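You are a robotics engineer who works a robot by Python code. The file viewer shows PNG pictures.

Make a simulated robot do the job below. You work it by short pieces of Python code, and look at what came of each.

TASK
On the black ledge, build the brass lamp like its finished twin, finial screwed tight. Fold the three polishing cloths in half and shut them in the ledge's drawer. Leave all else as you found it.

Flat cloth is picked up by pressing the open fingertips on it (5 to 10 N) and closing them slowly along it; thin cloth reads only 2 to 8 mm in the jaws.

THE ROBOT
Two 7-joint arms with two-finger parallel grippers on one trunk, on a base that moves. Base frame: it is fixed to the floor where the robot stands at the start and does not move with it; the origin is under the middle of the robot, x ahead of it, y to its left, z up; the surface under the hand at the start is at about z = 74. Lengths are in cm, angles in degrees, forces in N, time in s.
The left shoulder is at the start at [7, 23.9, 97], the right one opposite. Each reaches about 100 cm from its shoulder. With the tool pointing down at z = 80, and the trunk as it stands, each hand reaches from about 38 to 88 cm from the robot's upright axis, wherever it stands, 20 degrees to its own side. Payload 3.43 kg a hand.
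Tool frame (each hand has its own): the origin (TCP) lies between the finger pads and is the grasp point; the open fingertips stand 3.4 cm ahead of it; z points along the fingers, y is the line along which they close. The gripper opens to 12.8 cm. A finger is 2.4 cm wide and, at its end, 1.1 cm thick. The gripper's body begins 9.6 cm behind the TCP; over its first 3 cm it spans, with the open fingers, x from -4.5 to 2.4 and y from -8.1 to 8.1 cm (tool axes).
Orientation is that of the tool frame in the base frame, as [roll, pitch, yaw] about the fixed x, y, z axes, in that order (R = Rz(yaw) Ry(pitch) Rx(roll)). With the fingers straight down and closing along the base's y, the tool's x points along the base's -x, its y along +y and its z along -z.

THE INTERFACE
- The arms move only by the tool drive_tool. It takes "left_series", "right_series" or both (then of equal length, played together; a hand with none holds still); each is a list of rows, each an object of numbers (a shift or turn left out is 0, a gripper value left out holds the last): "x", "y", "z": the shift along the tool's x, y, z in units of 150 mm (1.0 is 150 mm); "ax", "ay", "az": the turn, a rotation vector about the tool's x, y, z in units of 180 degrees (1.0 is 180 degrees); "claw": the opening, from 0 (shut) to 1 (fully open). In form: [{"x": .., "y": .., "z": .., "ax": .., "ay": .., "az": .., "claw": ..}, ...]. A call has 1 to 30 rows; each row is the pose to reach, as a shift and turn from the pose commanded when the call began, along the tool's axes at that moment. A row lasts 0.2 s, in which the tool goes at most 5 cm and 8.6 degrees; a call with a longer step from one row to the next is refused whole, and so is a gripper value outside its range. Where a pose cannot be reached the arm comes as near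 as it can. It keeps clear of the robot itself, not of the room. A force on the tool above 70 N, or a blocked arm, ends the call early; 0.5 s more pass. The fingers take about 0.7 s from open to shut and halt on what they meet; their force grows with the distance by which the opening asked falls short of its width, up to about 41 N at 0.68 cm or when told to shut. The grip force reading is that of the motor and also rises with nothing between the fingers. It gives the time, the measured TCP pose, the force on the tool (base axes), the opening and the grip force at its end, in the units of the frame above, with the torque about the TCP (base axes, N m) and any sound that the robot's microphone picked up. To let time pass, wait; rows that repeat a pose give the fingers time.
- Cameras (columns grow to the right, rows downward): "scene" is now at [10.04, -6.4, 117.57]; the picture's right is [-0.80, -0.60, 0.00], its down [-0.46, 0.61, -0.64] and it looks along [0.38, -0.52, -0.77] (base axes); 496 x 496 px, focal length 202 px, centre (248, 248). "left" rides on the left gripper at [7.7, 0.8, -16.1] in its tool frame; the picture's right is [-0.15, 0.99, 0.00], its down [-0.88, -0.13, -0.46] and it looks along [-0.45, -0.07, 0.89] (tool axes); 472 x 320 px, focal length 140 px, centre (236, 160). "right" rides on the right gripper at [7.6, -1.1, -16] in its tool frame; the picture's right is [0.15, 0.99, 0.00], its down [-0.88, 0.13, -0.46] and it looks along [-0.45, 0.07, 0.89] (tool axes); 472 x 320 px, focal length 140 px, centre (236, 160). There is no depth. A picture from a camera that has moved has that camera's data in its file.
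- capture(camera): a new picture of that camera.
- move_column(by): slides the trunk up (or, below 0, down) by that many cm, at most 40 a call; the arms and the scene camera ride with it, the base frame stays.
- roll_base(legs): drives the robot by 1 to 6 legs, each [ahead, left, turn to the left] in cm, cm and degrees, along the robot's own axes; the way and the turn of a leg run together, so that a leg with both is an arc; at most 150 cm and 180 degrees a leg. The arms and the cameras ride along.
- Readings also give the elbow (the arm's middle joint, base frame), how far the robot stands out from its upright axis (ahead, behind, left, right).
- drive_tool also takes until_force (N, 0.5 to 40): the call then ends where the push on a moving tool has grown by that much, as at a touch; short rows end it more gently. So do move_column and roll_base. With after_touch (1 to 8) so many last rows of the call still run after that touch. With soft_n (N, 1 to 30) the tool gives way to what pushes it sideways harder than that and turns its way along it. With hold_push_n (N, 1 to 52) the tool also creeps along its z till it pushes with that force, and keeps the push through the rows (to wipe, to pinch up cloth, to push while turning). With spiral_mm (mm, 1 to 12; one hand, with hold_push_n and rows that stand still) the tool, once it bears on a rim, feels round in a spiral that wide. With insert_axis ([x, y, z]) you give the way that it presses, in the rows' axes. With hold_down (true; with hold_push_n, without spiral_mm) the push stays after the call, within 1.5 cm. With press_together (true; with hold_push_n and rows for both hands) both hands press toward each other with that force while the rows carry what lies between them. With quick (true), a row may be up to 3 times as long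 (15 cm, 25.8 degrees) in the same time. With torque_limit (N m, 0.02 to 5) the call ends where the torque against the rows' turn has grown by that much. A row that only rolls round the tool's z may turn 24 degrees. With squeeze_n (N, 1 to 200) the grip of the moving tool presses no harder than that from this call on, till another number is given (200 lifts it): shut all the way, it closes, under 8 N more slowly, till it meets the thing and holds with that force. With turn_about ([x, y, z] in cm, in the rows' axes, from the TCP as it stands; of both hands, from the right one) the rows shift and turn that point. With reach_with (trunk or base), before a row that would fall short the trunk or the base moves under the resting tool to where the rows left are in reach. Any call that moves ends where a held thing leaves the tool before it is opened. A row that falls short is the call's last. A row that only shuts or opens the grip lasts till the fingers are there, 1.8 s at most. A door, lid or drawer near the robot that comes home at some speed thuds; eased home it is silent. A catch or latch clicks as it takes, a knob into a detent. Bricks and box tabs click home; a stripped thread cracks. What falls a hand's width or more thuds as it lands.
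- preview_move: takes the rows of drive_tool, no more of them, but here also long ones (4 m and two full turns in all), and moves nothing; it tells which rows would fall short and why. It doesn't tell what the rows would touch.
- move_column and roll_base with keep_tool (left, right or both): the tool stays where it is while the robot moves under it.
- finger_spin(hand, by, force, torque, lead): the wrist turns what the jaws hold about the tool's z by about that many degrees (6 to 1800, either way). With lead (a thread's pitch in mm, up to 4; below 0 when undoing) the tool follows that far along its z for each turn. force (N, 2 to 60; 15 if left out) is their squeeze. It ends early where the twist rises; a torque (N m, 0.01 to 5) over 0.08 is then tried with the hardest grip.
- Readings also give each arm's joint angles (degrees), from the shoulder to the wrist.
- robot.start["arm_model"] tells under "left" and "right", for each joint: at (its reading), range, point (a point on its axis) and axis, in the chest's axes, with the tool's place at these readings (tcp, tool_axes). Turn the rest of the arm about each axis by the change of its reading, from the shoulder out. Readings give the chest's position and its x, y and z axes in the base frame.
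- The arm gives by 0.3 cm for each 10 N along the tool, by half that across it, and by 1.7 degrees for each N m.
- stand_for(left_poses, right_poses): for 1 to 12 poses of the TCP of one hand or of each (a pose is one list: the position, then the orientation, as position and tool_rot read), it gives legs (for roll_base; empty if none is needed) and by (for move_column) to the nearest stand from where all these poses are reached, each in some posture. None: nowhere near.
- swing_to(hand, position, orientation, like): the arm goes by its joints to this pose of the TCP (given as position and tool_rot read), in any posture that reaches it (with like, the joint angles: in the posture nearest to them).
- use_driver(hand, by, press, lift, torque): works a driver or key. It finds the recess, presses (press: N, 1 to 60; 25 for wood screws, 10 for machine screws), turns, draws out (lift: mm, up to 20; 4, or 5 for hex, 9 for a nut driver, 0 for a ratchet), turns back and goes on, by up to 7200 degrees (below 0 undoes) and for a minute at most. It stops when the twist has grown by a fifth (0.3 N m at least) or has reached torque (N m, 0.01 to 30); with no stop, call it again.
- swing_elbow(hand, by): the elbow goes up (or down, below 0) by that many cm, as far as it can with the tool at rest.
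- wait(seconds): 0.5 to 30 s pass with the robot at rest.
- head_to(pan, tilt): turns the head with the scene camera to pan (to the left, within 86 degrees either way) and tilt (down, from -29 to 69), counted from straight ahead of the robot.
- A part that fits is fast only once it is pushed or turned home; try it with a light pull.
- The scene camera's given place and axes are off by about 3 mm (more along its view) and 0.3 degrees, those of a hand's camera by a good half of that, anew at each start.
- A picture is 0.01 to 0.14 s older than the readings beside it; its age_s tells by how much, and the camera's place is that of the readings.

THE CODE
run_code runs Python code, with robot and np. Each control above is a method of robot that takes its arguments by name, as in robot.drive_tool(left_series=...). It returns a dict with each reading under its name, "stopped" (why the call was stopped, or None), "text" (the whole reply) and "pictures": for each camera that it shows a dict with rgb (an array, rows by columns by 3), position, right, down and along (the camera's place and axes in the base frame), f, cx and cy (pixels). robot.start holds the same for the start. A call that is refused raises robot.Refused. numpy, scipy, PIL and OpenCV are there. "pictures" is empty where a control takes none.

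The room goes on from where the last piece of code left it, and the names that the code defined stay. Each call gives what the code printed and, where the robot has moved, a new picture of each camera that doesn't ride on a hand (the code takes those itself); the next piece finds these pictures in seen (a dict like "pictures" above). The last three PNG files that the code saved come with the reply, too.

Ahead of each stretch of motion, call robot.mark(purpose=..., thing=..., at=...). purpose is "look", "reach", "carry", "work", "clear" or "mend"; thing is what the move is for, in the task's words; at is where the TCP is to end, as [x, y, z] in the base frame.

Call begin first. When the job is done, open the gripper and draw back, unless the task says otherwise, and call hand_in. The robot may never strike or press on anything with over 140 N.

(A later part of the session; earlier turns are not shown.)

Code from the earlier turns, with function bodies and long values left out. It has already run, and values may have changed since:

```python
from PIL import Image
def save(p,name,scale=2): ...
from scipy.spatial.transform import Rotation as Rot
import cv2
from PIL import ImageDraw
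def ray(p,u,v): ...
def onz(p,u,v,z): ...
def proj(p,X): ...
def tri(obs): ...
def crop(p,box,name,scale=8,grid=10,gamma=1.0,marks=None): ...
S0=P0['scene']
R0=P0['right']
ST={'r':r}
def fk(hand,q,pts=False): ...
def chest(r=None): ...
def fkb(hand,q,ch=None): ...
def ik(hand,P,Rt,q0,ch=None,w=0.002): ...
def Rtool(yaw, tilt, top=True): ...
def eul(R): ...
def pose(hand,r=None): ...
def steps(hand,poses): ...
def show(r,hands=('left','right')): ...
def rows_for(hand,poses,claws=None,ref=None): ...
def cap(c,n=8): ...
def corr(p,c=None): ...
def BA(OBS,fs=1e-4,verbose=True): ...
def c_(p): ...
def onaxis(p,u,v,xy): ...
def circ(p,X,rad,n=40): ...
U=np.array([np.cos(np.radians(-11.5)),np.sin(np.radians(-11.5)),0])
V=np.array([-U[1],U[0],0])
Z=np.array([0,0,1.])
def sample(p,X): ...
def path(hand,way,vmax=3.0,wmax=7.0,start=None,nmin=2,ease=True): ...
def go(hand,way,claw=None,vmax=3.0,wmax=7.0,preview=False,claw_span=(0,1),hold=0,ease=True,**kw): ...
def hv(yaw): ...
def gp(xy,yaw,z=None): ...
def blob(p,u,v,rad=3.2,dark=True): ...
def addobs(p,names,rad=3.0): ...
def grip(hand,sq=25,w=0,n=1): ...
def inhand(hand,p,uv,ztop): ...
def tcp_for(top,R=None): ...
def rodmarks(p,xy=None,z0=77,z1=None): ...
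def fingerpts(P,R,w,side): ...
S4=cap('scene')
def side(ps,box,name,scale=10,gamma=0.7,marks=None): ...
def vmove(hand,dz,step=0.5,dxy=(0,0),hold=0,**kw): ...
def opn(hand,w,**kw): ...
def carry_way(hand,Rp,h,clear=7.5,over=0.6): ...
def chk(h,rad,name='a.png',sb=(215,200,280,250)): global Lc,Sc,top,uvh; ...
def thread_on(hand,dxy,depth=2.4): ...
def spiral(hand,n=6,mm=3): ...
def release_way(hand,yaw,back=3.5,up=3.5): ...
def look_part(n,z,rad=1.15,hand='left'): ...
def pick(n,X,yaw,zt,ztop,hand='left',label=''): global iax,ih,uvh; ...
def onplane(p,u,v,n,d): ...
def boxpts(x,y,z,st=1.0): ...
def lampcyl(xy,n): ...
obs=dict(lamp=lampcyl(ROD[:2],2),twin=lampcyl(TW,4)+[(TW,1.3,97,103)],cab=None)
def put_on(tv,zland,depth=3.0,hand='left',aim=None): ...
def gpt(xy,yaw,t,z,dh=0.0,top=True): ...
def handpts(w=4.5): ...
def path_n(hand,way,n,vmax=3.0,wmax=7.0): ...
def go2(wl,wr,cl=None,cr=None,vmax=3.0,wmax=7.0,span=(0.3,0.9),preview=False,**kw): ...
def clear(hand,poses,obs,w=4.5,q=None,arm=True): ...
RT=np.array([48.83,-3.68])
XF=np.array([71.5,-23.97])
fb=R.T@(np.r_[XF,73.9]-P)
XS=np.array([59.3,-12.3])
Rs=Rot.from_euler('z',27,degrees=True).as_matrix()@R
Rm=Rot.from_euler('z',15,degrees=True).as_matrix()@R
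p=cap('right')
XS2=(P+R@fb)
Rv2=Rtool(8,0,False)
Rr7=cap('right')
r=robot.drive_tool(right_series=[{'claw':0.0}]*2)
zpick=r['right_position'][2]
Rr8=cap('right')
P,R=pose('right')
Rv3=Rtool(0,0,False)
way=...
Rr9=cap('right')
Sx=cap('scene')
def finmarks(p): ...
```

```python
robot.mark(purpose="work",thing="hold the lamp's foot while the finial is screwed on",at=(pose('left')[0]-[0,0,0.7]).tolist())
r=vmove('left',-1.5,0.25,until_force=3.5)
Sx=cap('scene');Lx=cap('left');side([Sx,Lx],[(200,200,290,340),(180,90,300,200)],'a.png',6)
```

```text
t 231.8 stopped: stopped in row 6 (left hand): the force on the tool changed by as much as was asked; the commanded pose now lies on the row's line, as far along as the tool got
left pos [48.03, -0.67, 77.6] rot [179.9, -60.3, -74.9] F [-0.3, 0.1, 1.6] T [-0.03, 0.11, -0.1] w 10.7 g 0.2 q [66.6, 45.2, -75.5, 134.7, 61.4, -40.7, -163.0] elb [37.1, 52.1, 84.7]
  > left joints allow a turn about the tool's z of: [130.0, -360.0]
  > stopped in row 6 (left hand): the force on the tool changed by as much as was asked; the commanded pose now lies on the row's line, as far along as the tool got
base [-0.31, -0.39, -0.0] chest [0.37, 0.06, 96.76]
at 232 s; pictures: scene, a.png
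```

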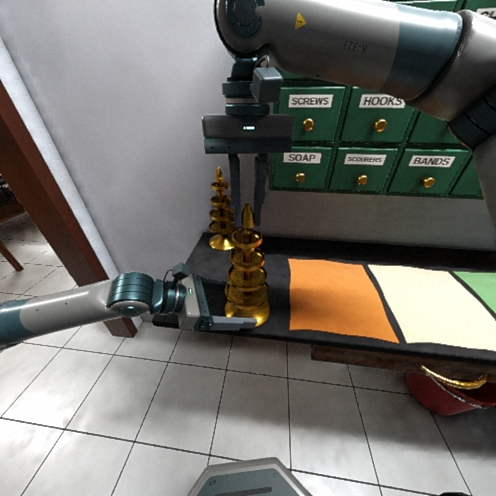

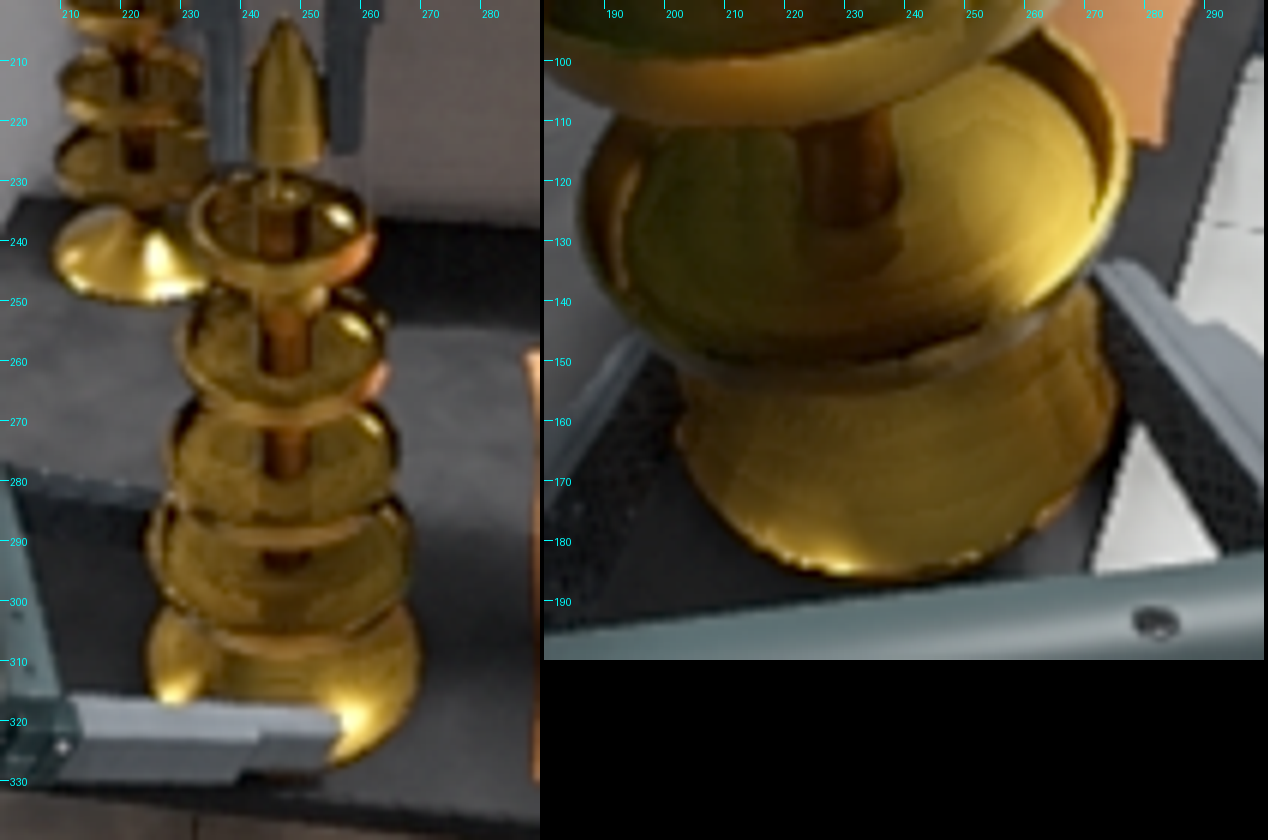

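```python
P,R=pose('left');dn=(R.T@-Z).tolist()
try:
    r=robot.drive_tool(left_series=[{'x':0.0}]*5,hold_push_n=14,insert_axis=dn,hold_down=True);show(r)
except robot.Refused as e: print('refused',e)
Sx=cap('scene');crop(Sx,(225,195,270,255),'a.png',16,gamma=0.7)
```

```text
t 233.0 stopped: None
left pos [47.96, -0.7, 77.51] rot [-179.9, -61.1, -75.3] F [-1.7, 0.2, 13.6] T [-0.28, 0.03, 0.0] w 10.76 g 3.4 q [66.0, 45.4, -75.5, 134.6, 60.9, -39.8, -163.4] elb [36.9, 52.2, 84.4]
right pos [48.74, -3.73, 103.83] rot [179.8, -0.2, -179.6] F [-2.5, 1.5, -2.8] T [-0.3, -0.51, -0.17] w 2.55 g 40.7 q [124.4, 20.7, -87.0, 98.4, -55.5, 99.2, -98.9] elb [40.9, -36.0, 120.3]
  > left joints allow a turn about the tool's z of: [130.0, -360.0]
base [-0.31, -0.39, -0.0] chest [0.28, 0.07, 96.78]
at 233 s; pictures: scene, a.png
```

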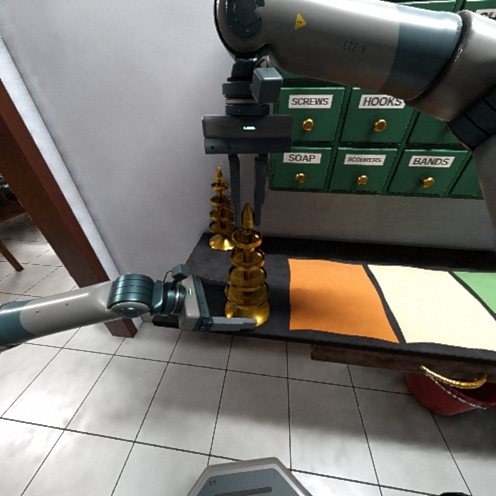

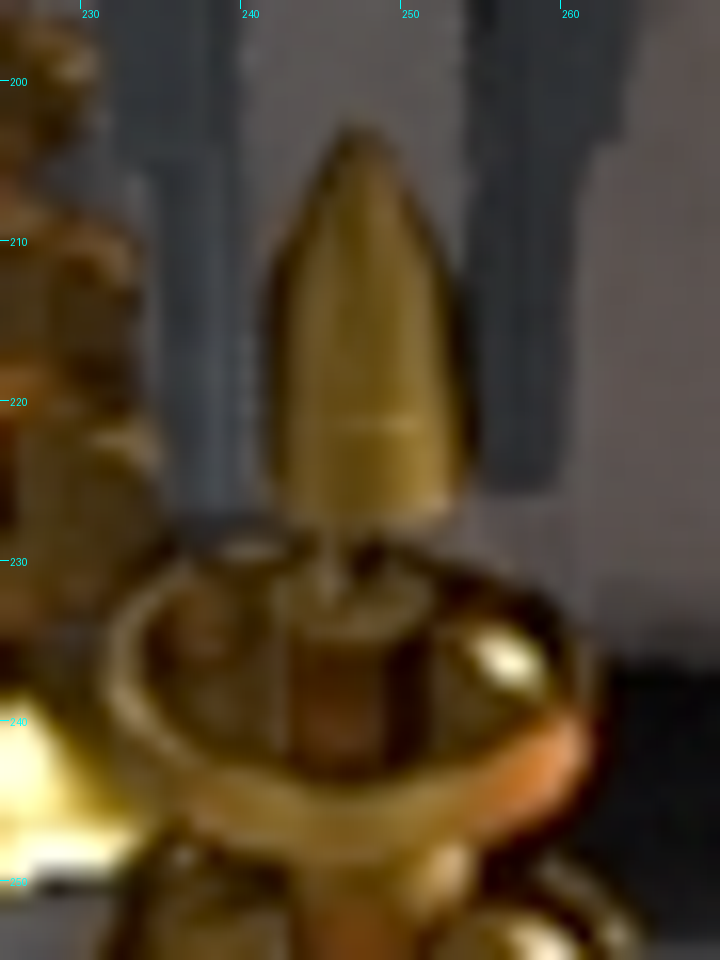

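```python
robot.mark(purpose="work",thing="screw the finial tight",at=[48.8,-3.63,102.0])
P,R=pose('right')
poses=[(np.array([48.8,-3.63,P[2]-0.2*(i+1)]),Rv3) for i in range(8)]
r=robot.drive_tool(right_series=rows_for('right',poses),until_force=4);show(r)
print('bottom vs rod top',r['right_position'][2]-zpick-25.5)
Sx=cap('scene');Rx=cap('right');side([Sx,Rx],[(225,195,270,255),(210,120,260,180)],'a.png',14,gamma=0.7)
```

```text
t 235.4 stopped: stopped in row 8 (right hand): the force on the tool changed by as much as was asked; the commanded pose now lies on the row's line, as far along as the tool got
left pos [47.97, -0.71, 77.51] rot [-179.9, -61.0, -75.2] F [-1.3, -0.1, 13.6] T [-0.25, 0.06, -0.03] w 10.76 g 4.0 q [66.0, 45.4, -75.5, 134.6, 61.0, -39.7, -163.4] elb [36.9, 52.2, 84.4]
right pos [48.81, -3.73, 102.42] rot [180.0, -0.2, 179.9] F [0.6, -1.8, -0.7] T [-0.09, -0.13, 0.02] w 2.55 g 41.1 q [123.4, 20.9, -87.4, 99.8, -56.4, 98.2, -97.7] elb [41.3, -36.2, 119.6]
  > right joints allow a turn about the tool's z of: [310.0, -80.0]
  > stopped in row 8 (right hand): the force on the tool changed by as much as was asked; the commanded pose now lies on the row's line, as far along as the tool got
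base [-0.31, -0.39, -0.0] chest [0.3, 0.04, 96.77]
bottom vs rod top -0.730000000000004
at 235 s; pictures: scene, a.png
```

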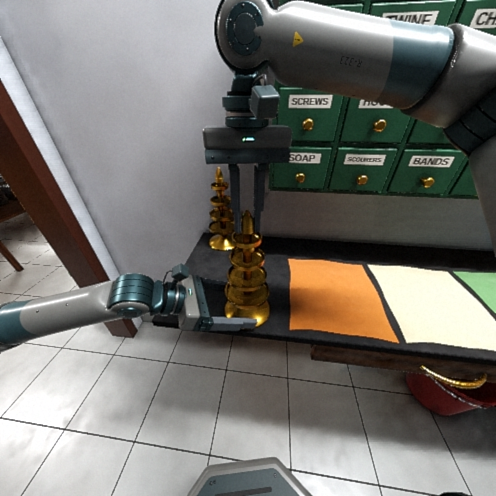

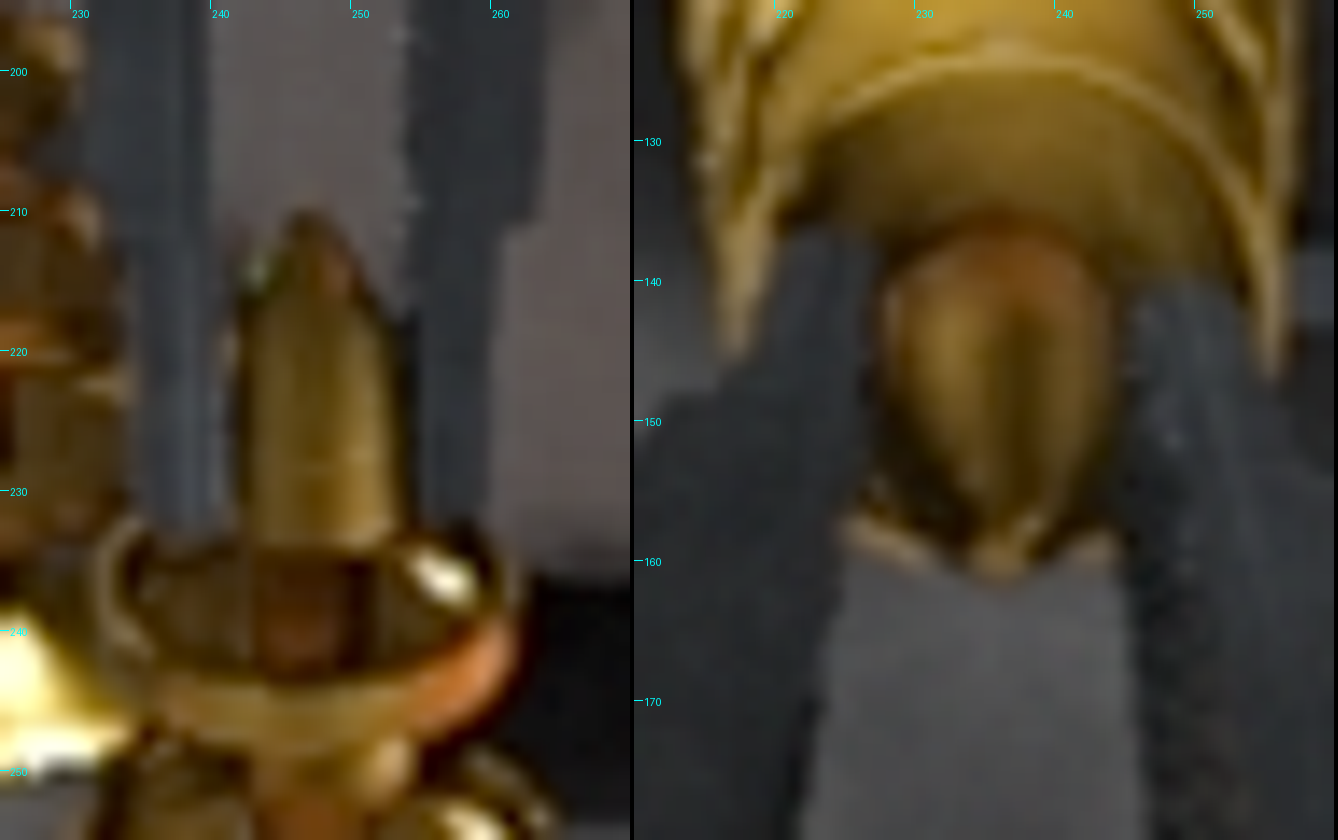

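```python
r=robot.finger_spin(hand='right',by=1800,force=20,torque=0.3,lead=1.0);show(r)
Sx=cap('scene');Rx=cap('right');side([Sx,Rx],[(225,195,270,255),(210,120,260,180)],'a.png',14,gamma=0.7)
```

```text
t 285.0 stopped: the twist at the wrist rose to the torque asked for
left pos [47.98, -0.7, 77.5] rot [-179.9, -61.2, -75.2] F [-1.6, -0.8, 14.8] T [-0.36, 0.02, 0.01] w 10.79 g 4.4 q [66.0, 45.5, -75.6, 134.5, 61.0, -39.4, -163.5] elb [36.8, 52.3, 84.4]
right pos [48.95, -3.78, 101.99] rot [179.9, 0.2, -29.0] F [-4.8, 2.9, -0.5] T [-0.53, -0.95, -0.41] w 4.06 g 0.0 q [128.6, 20.9, -95.3, 100.1, -53.0, 92.5, 107.3] elb [39.4, -36.2, 122.3]
  > fingers rolled: 1108.0
  > strokes: 8
  > stopped: the twist at the wrist rose to the torque asked for
base [-0.31, -0.39, -0.0] chest [0.26, 0.06, 96.78]
at 285 s; pictures: scene, a.png
```

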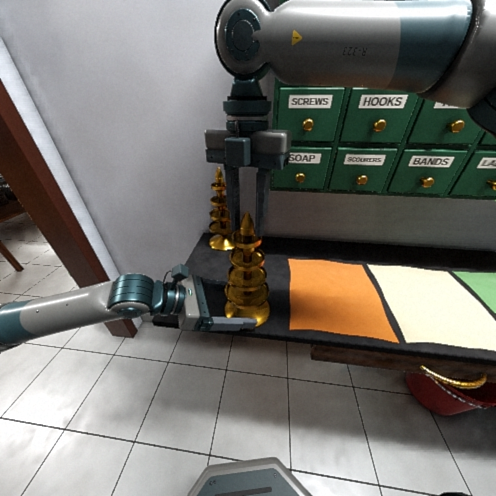

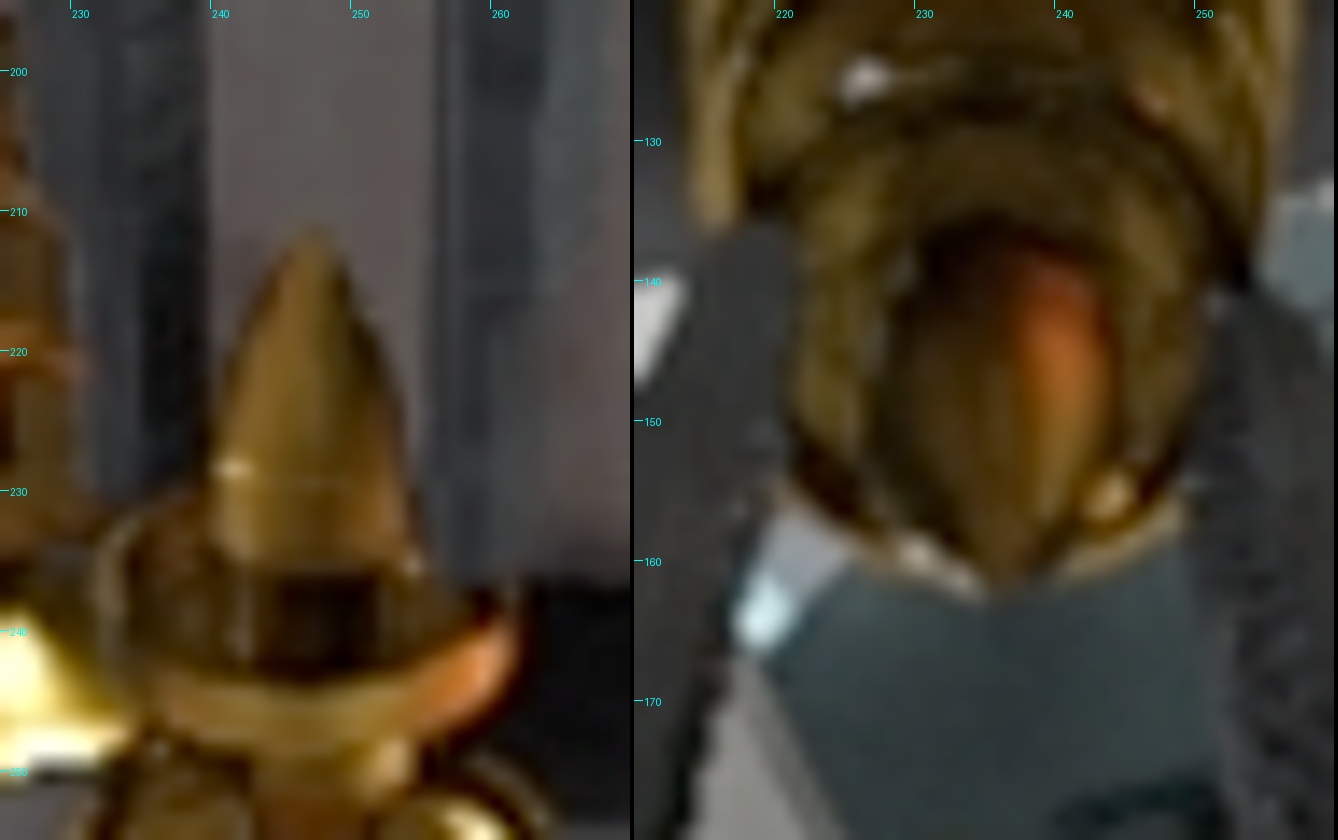

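```python
r=robot.drive_tool(right_series=[{'claw':0.0}]*2,squeeze_n=200);show(r)
T0=np.array(r['right_wrist_torque']);y0=r['right_tool_rot'][2]
r=robot.drive_tool(right_series=[{'az':2.0*(i+1)/180} for i in range(15)],torque_limit=0.6);show(r)
print('dT',np.array(r['right_wrist_torque'])-T0,'turned',y0-r['right_tool_rot'][2])
```

```text
t 285.8 stopped: None
left pos [47.99, -0.7, 77.5] rot [180.0, -61.2, -75.2] F [-2.1, -0.5, 14.7] T [-0.41, 0.0, 0.02] w 10.79 g 4.1 q [66.0, 45.5, -75.6, 134.5, 61.0, -39.4, -163.5] elb [36.8, 52.3, 84.4]
right pos [48.93, -3.77, 102.0] rot [179.9, 0.2, -29.0] F [-4.0, 4.5, 0.0] T [-0.63, -1.03, -0.38] w 2.55 g 41.1 q [128.7, 20.9, -95.3, 100.1, -52.9, 92.5, 107.3] elb [39.4, -36.2, 122.3]
  > right joints allow a turn about the tool's z of: [100.0, -290.0]
base [-0.31, -0.39, -0.0] chest [0.28, 0.08, 96.78]
t 290.7 stopped: None
left pos [47.98, -0.69, 77.5] rot [-179.9, -61.2, -75.2] F [-1.0, -0.7, 14.9] T [-0.37, 0.06, -0.05] w 10.79 g 3.5 q [65.9, 45.5, -75.6, 134.5, 60.9, -39.4, -163.5] elb [36.8, 52.3, 84.4]
right pos [48.86, -3.74, 102.0] rot [179.8, 0.0, -58.1] F [1.2, 0.4, 0.2] T [0.23, 0.02, 0.34] w 2.55 g 41.0 q [132.9, 20.3, -101.0, 100.2, -49.9, 88.7, 133.5] elb [37.7, -35.8, 124.5]
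  > right joints allow a turn about the tool's z of: [70.0, -320.0]
base [-0.31, -0.39, -0.0] chest [0.28, 0.08, 96.78]
dT [0.86 1.05 0.72] turned 29.1
at 291 s; pictures: scene
```

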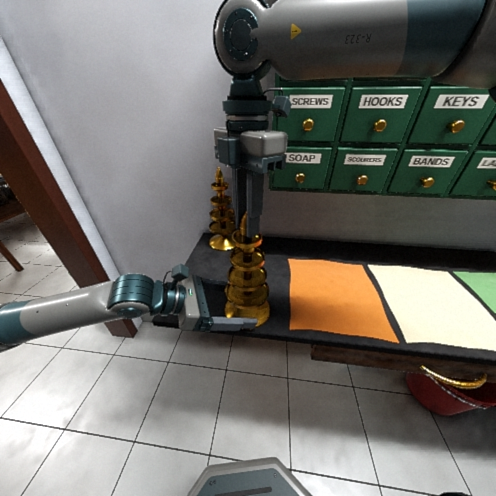

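```python
T0=np.array(ST['r']['right_wrist_torque'])
Ra=cap('right')
r=robot.drive_tool(right_series=[{'az':min(18,3.0*(i+1))/180} for i in range(8)],torque_limit=0.35);show(r)
print('dT',np.array(r['right_wrist_torque'])-T0)
Rb=cap('right');side([Ra,Rb],(210,120,260,180),'a.png',14,gamma=0.6)
```

```text
t 292.5 stopped: None
left pos [47.98, -0.71, 77.5] rot [-179.9, -61.2, -75.3] F [-1.1, 0.4, 14.3] T [-0.45, 0.02, -0.07] w 10.79 g 4.1 q [66.0, 45.5, -75.6, 134.5, 61.0, -39.4, -163.5] elb [36.8, 52.3, 84.4]
right pos [48.87, -3.79, 102.02] rot [179.8, 0.0, -76.2] F [-1.0, -2.0, -0.6] T [0.01, 0.12, 0.36] w 2.61 g 41.3 q [135.6, 19.7, -104.8, 100.2, -47.7, 86.2, 149.4] elb [36.6, -35.4, 125.8]
  > right joints allow a turn about the tool's z of: [50.0, -340.0]
base [-0.31, -0.39, -0.0] chest [0.24, 0.05, 96.78]
dT [-0.22  0.1   0.02]
at 293 s; pictures: scene, a.png
```

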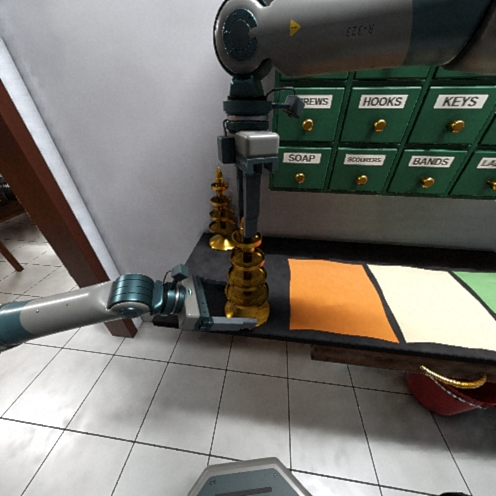

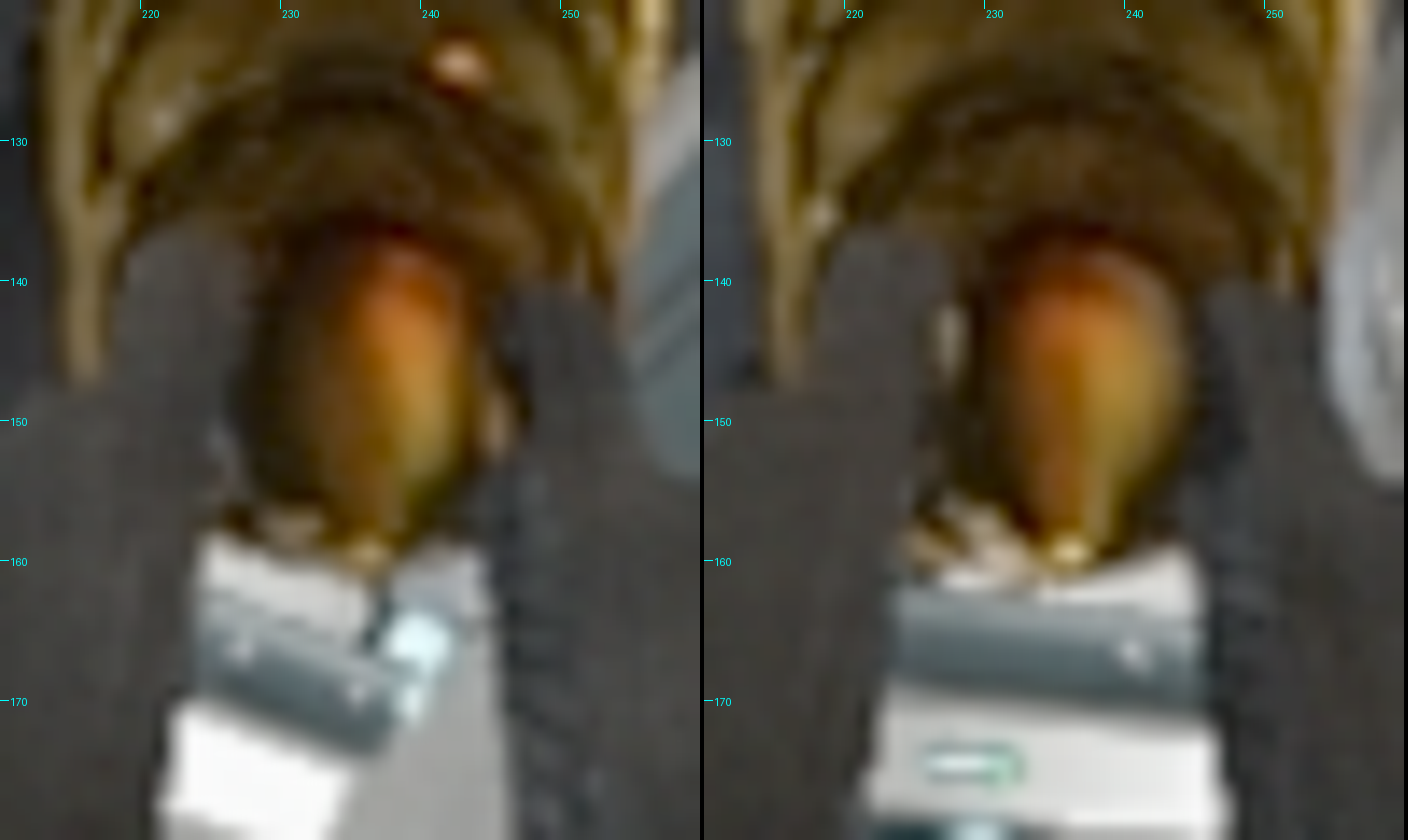

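```python
robot.mark(purpose="clear",thing="finial",at=pose('right')[0].tolist())
opn('right',5.0)
robot.mark(purpose="look",thing="polishing cloths and the ledge's drawer",at=pose('right')[0].tolist())
r=robot.head_to(pan=-42,tilt=45);show(r)
SC1=cap('scene');save(SC1,'a.png',2.8)
```

```text
t 293.1 stopped: None
right pos [48.94, -3.7, 102.07] rot [179.8, 0.0, -76.8] F [0.7, 0.1, -0.2] T [-0.03, 0.12, 0.03] w 5.02 g 0.0 q [135.7, 19.6, -104.9, 99.9, -47.6, 86.2, 149.9] elb [36.6, -35.3, 125.8]
  > right joints allow a turn about the tool's z of: [50.0, -340.0]
base [-0.31, -0.39, -0.0] chest [0.25, 0.07, 96.78]
t 294.5 stopped: None
left pos [47.98, -0.7, 77.5] rot [-179.9, -61.2, -75.3] F [-0.9, -0.3, 15.0] T [-0.38, 0.09, -0.11] w 10.79 g 3.6 q [66.0, 45.5, -75.6, 134.5, 61.0, -39.4, -163.5] elb [36.8, 52.3, 84.4]
right pos [48.89, -3.73, 102.04] rot [179.8, 0.0, -76.8] F [0.3, 0.0, 0.0] T [-0.02, 0.05, 0.05] w 5.02 g 0.1 q [135.7, 19.6, -105.0, 100.1, -47.6, 86.2, 149.9] elb [36.5, -35.4, 125.8]
base [-0.31, -0.39, -0.0] chest [0.25, 0.07, 96.78]
at 295 s; pictures: scene, a.png
```

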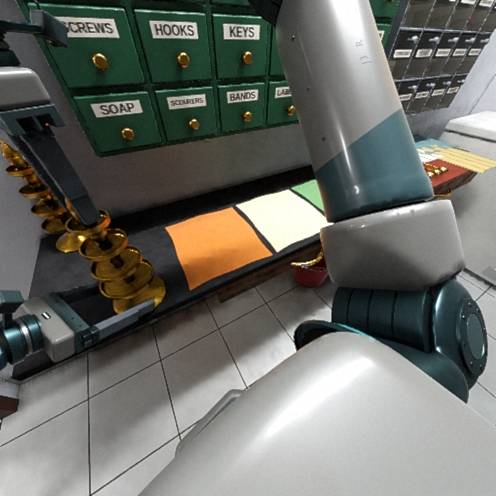

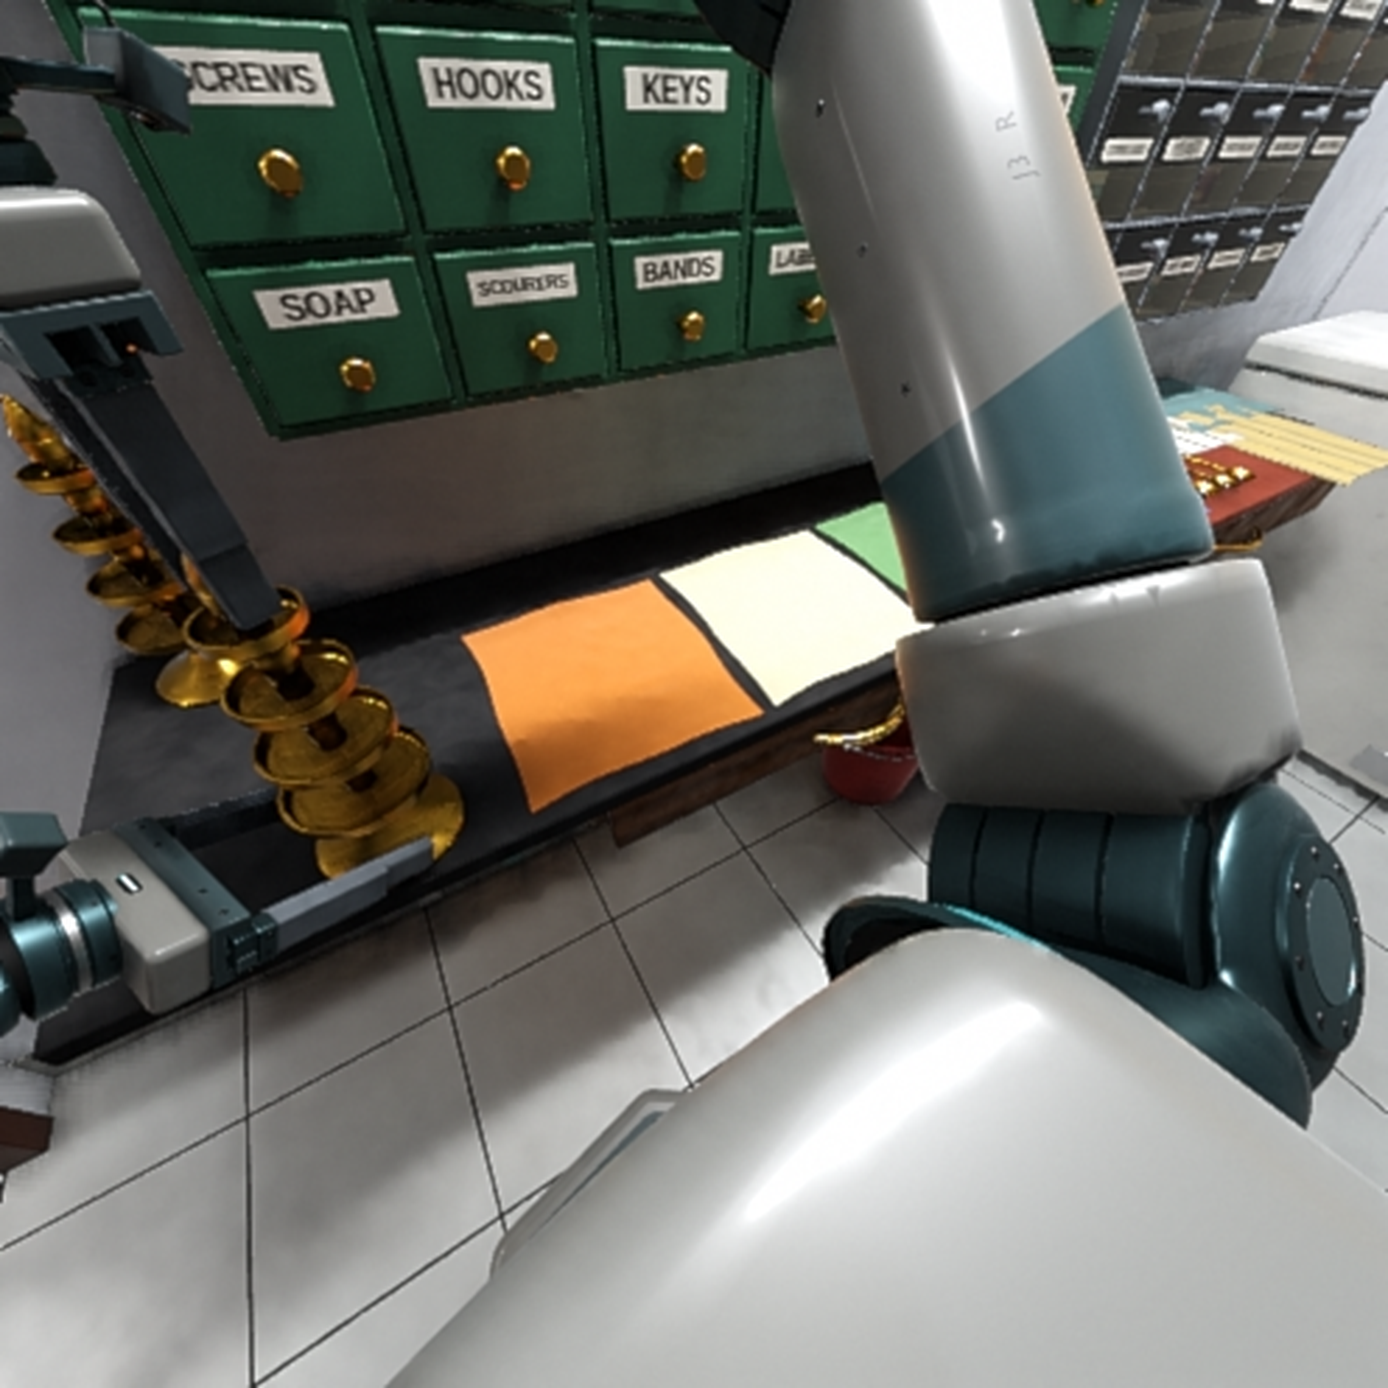

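```python
def sample(p,X,raw=False):
    q=p if raw else c_(p);d=X-q['position'];z=d@q['along'];z=np.where(z<1,np.nan,z)
    mx=np.nan_to_num(q['cx']+q['f']*(d@q['right'])/z-0.5,nan=-9).astype(np.float32);my=np.nan_to_num(q['cy']+q['f']*(d@q['down'])/z-0.5,nan=-9).astype(np.float32)
    return cv2.remap(p['rgb'],mx,my,cv2.INTER_CUBIC)
def plan(p,z,ur=(20,90),vr=(35,-135),s=8,gamma=0.75,tick=10):
    vv,uu=np.meshgrid(np.arange(vr[0],vr[1],-1/s)-.5/s,np.arange(ur[1],ur[0],-1/s)-.5/s)
    a=sample(p,uu[...,None]*U+vv[...,None]*V+z*Z);a=((a/255.)**gamma*255).astype(np.uint8)
    im=Image.fromarray(a);d=ImageDraw.Draw(im)
    for v in range(int(np.ceil(vr[1]/tick))*tick,int(vr[0])+1,tick):
        x=(vr[0]-v)*s;d.text((x+2,0),str(v),fill=(0,255,255))
        for u in range(int(np.ceil(ur[0]/tick))*tick,int(ur[1])+1,tick):
            y=(ur[1]-u)*s;d.line([(x-3,y),(x+3,y)],fill=(0,200,255));d.line([(x,y-3),(x,y+3)],fill=(0,200,255))
    for u in range(int(np.ceil(ur[0]/tick))*tick,int(ur[1])+1,tick): d.text((0,(ur[1]-u)*s-10),str(u),fill=(0,255,255))
    return np.array(im)
Image.fromarray(np.vstack([plan(S0,73.5,(30,90)),plan(S4,73.5,(30,90)),plan(R0,74,(30,90))])).save('a.png')
Image.fromarray(np.hstack([plan(S0,0,(-100,100),(80,-200),3,tick=20),plan(Lx,0,(-100,100),(80,-200),3,tick=20)])).save('b.png')
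```

```text
at 295 s; pictures: a.png, b.png
```

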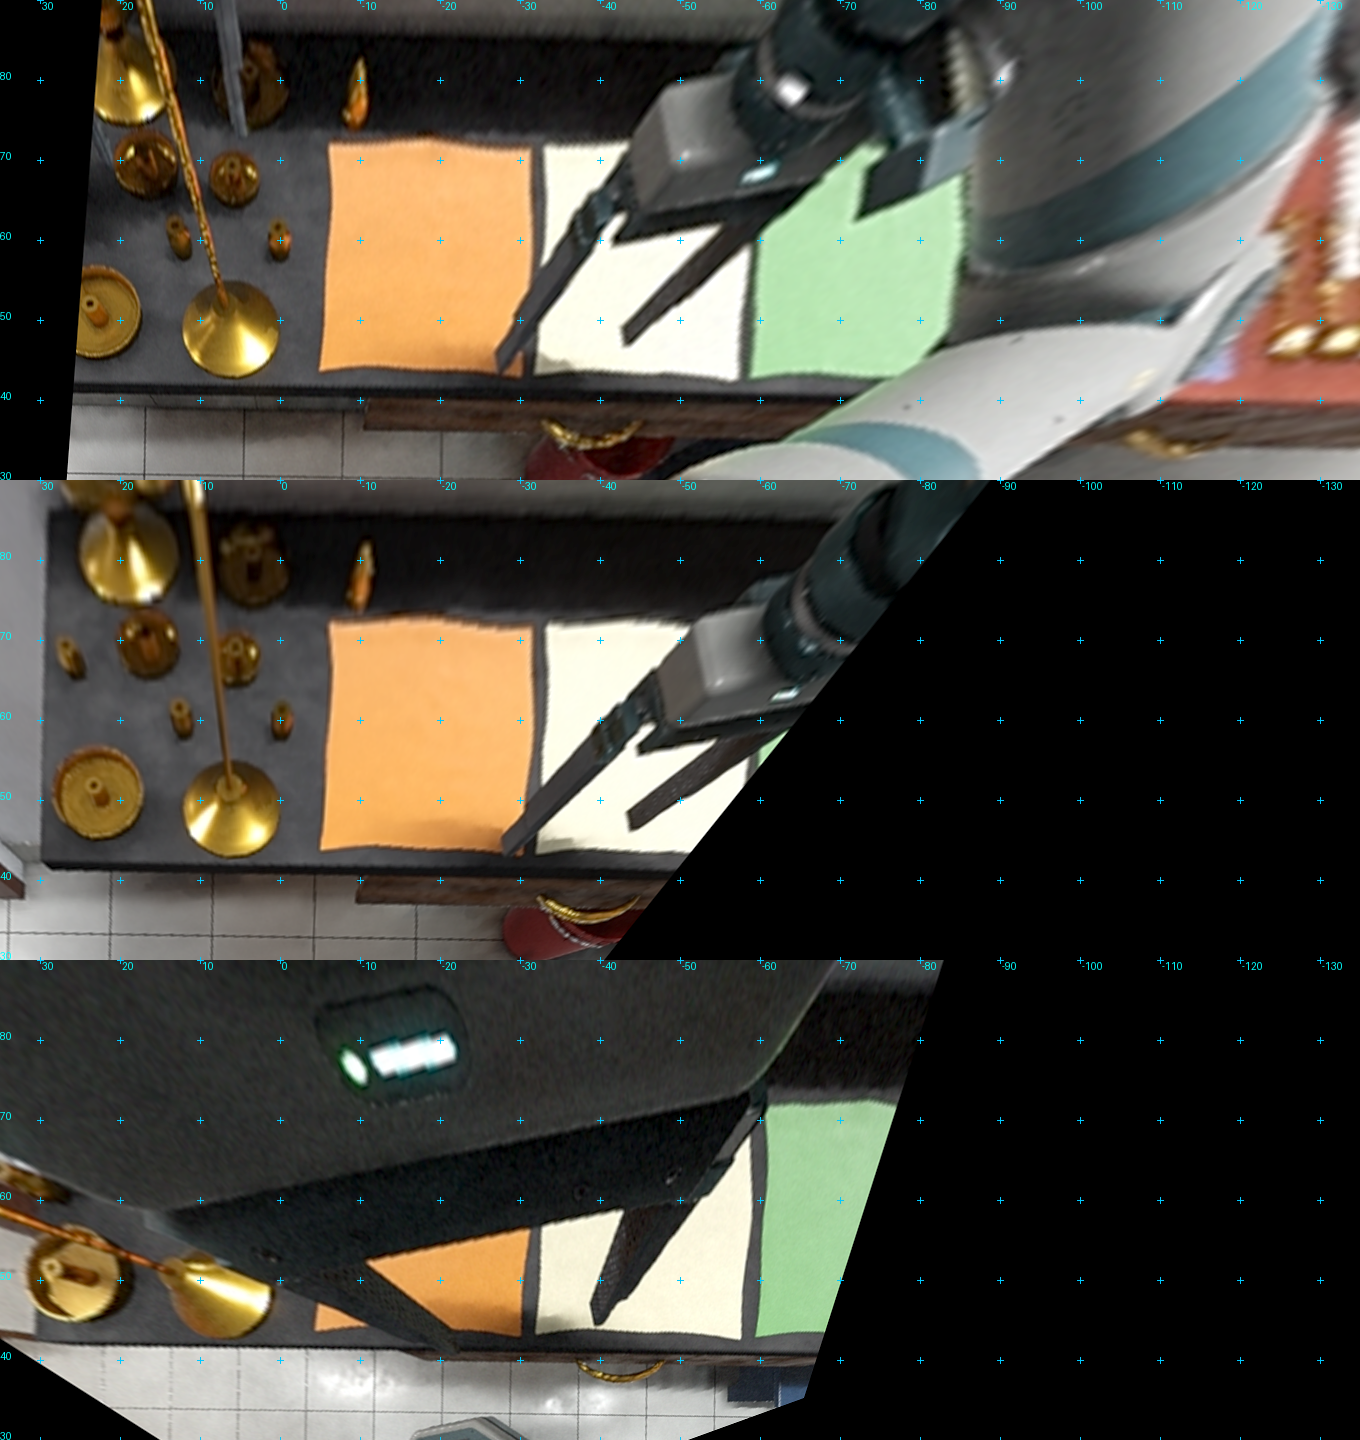

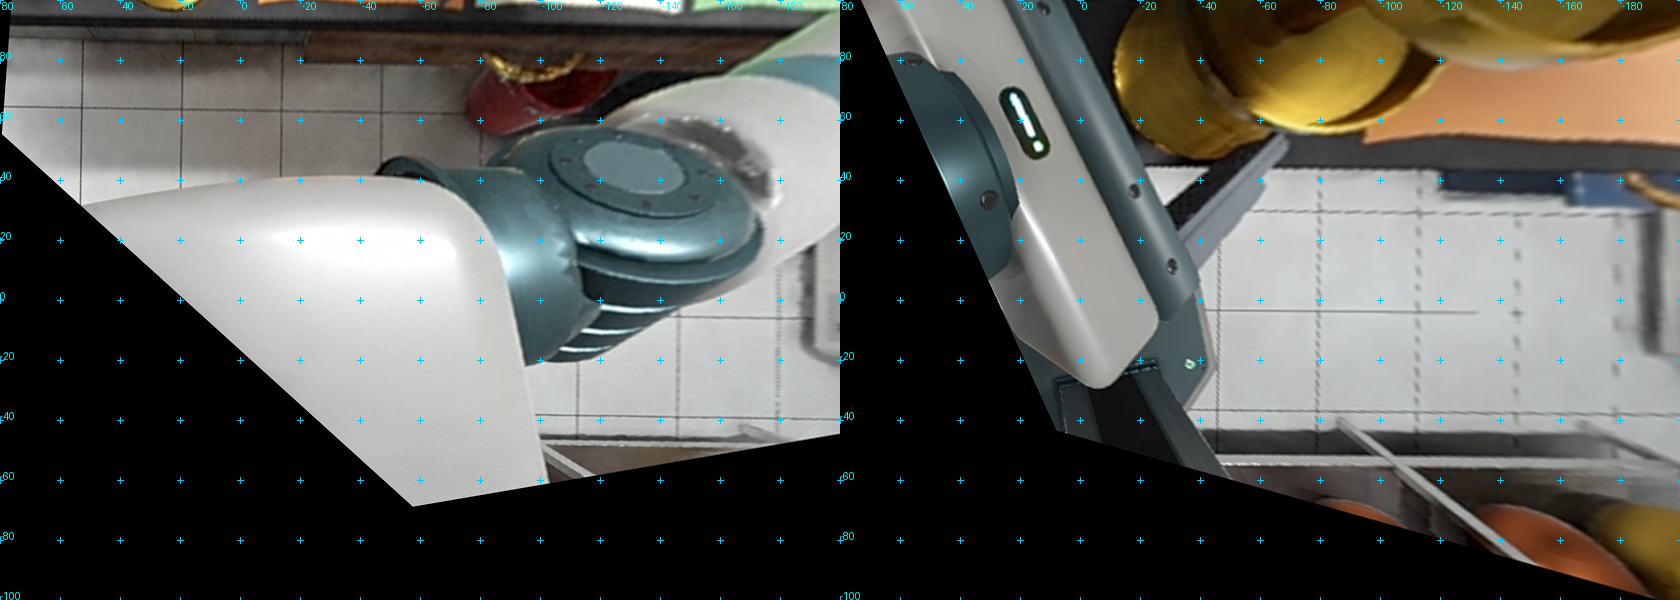

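```python
U=hv(-12);V=hv(78)
def uvz(X): X=np.array(X);return np.array([X@U,X@V,X[2]])
def W(u,v,z): return u*U+v*V+z*Z
side([S4,S0],[(300,335,496,420),(180,190,376,300)],'a.png',4,gamma=0.5)
side([R0,SC1],[(120,60,330,170),(205,220,345,315)],'b.png',4,gamma=0.5)
crop(Lx,(290,30,340,110),'c.png',12,gamma=0.5)
```

```text
at 295 s; pictures: a.png, b.png, c.png
```

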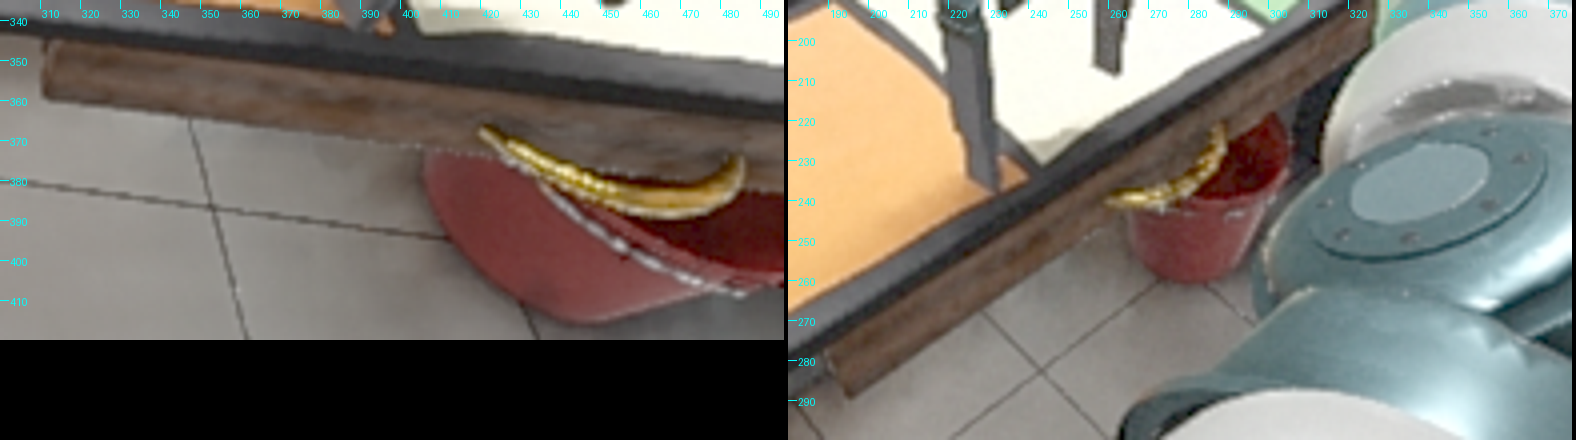

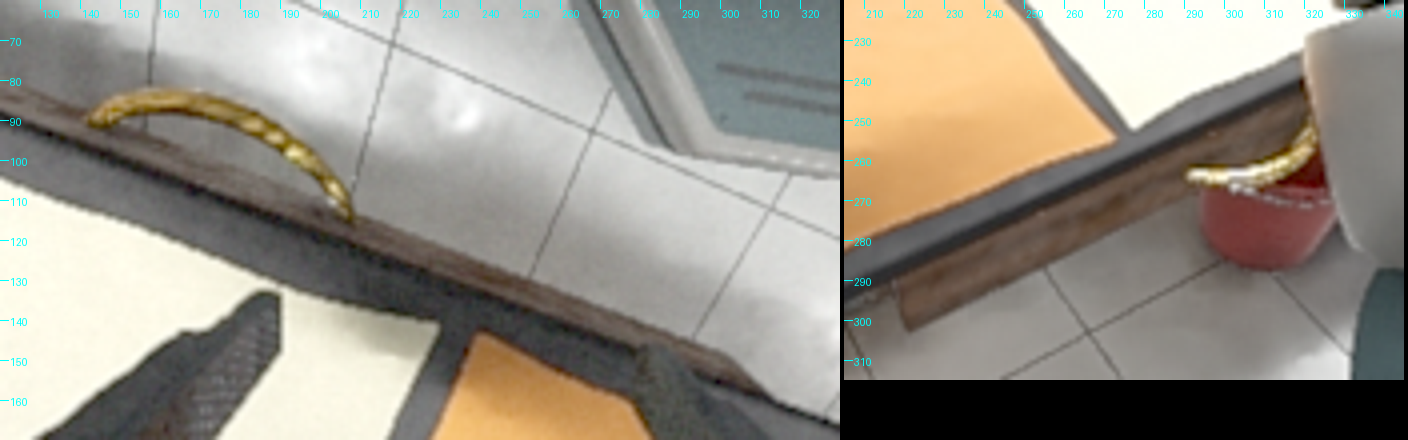

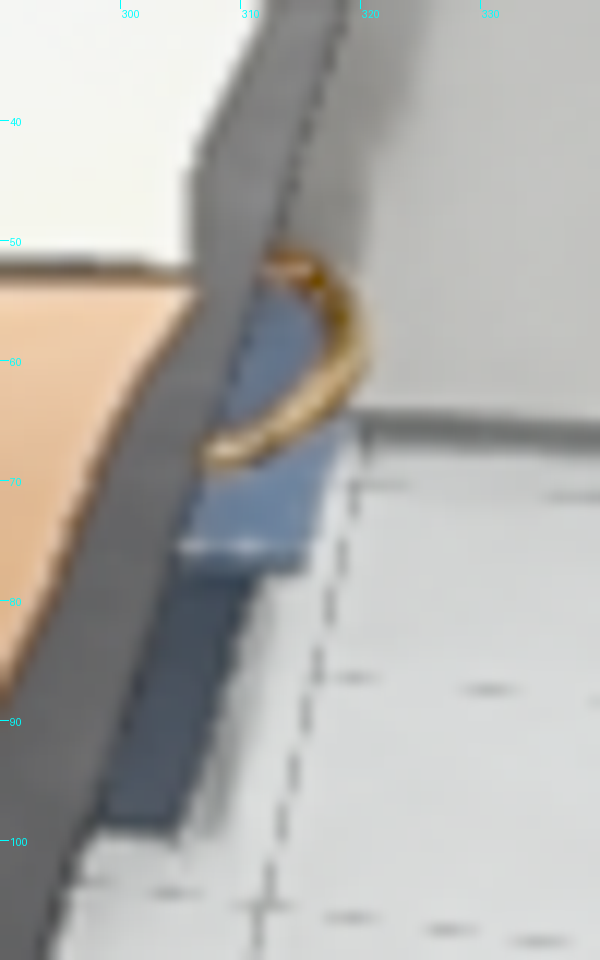

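```python
for n,o in dict(hl=[(c_(S4),420.5,368),(c_(S0),260,240.3),(R0,207.3,114.5),(c_(SC1),291.3,263.3),(c_(Lx),307,67.7)],
  hr=[(c_(S4),483.5,375),(c_(S0),287.5,221.5),(R0,143,90.3),(c_(Lx),312.3,52.3)],
  bl=[(c_(S4),311,359.5),(c_(S0),195.3,289.5),(c_(SC1),221.3,302.7)],
  ).items():
    X,res=tri(o);print(n,uvz(X),[x.tolist() for x in res])
X=tri([(c_(S4),420.5,368),(c_(S0),260,240.3),(R0,207.3,114.5)])[0];zh=X[2]
print('apex',uvz(onz(R0,179,87.5,zh)),uvz(onz(c_(S4),463,385,zh)))
for u,v in [(311,359.5),(311.5,345),(313,340)]: print(uvz(onplane(c_(S4),u,v,U,42.6)))
print('front edge',[uvz(onz(c_(S4),u,v,73.45)) for u,v in [(153,321.5),(315,338.5),(495,352)]])
print('blue box',uvz(onz(c_(Lx),304.5,100,0)),uvz(onz(R0,84,55,0)))
```

```text
hl [ 42.06 -37.5   66.43] [[0.7, -0.79], [0.3, -0.61], [1.22, 1.18], [0.65, -0.1], [0.31, 1.46]]
hr [ 42.13 -51.81  65.87] [[0.26, 0.31], [0.6, -0.04], [0.94, 1.13], [-0.1, -0.11]]
bl [ 42.1  -11.53  63.87] [[0.04, 0.05], [0.13, -0.06], [-0.17, 0.02]]
apex [ 38.8  -45.    65.67] [ 39.39 -45.5   65.67]
[ 42.6  -11.76  62.91]
[ 42.6  -10.63  70.  ]
[ 42.6  -10.58  72.27]
front edge [array([42.24, 29.91, 73.45]), array([ 42.32, -10.79,  73.45]), array([ 43.71, -50.63,  73.45])]
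blue box [  37.74 -119.77    0.  ] [  49.05 -121.39    0.  ]
at 295 s; pictures: none, as the robot has not moved
```

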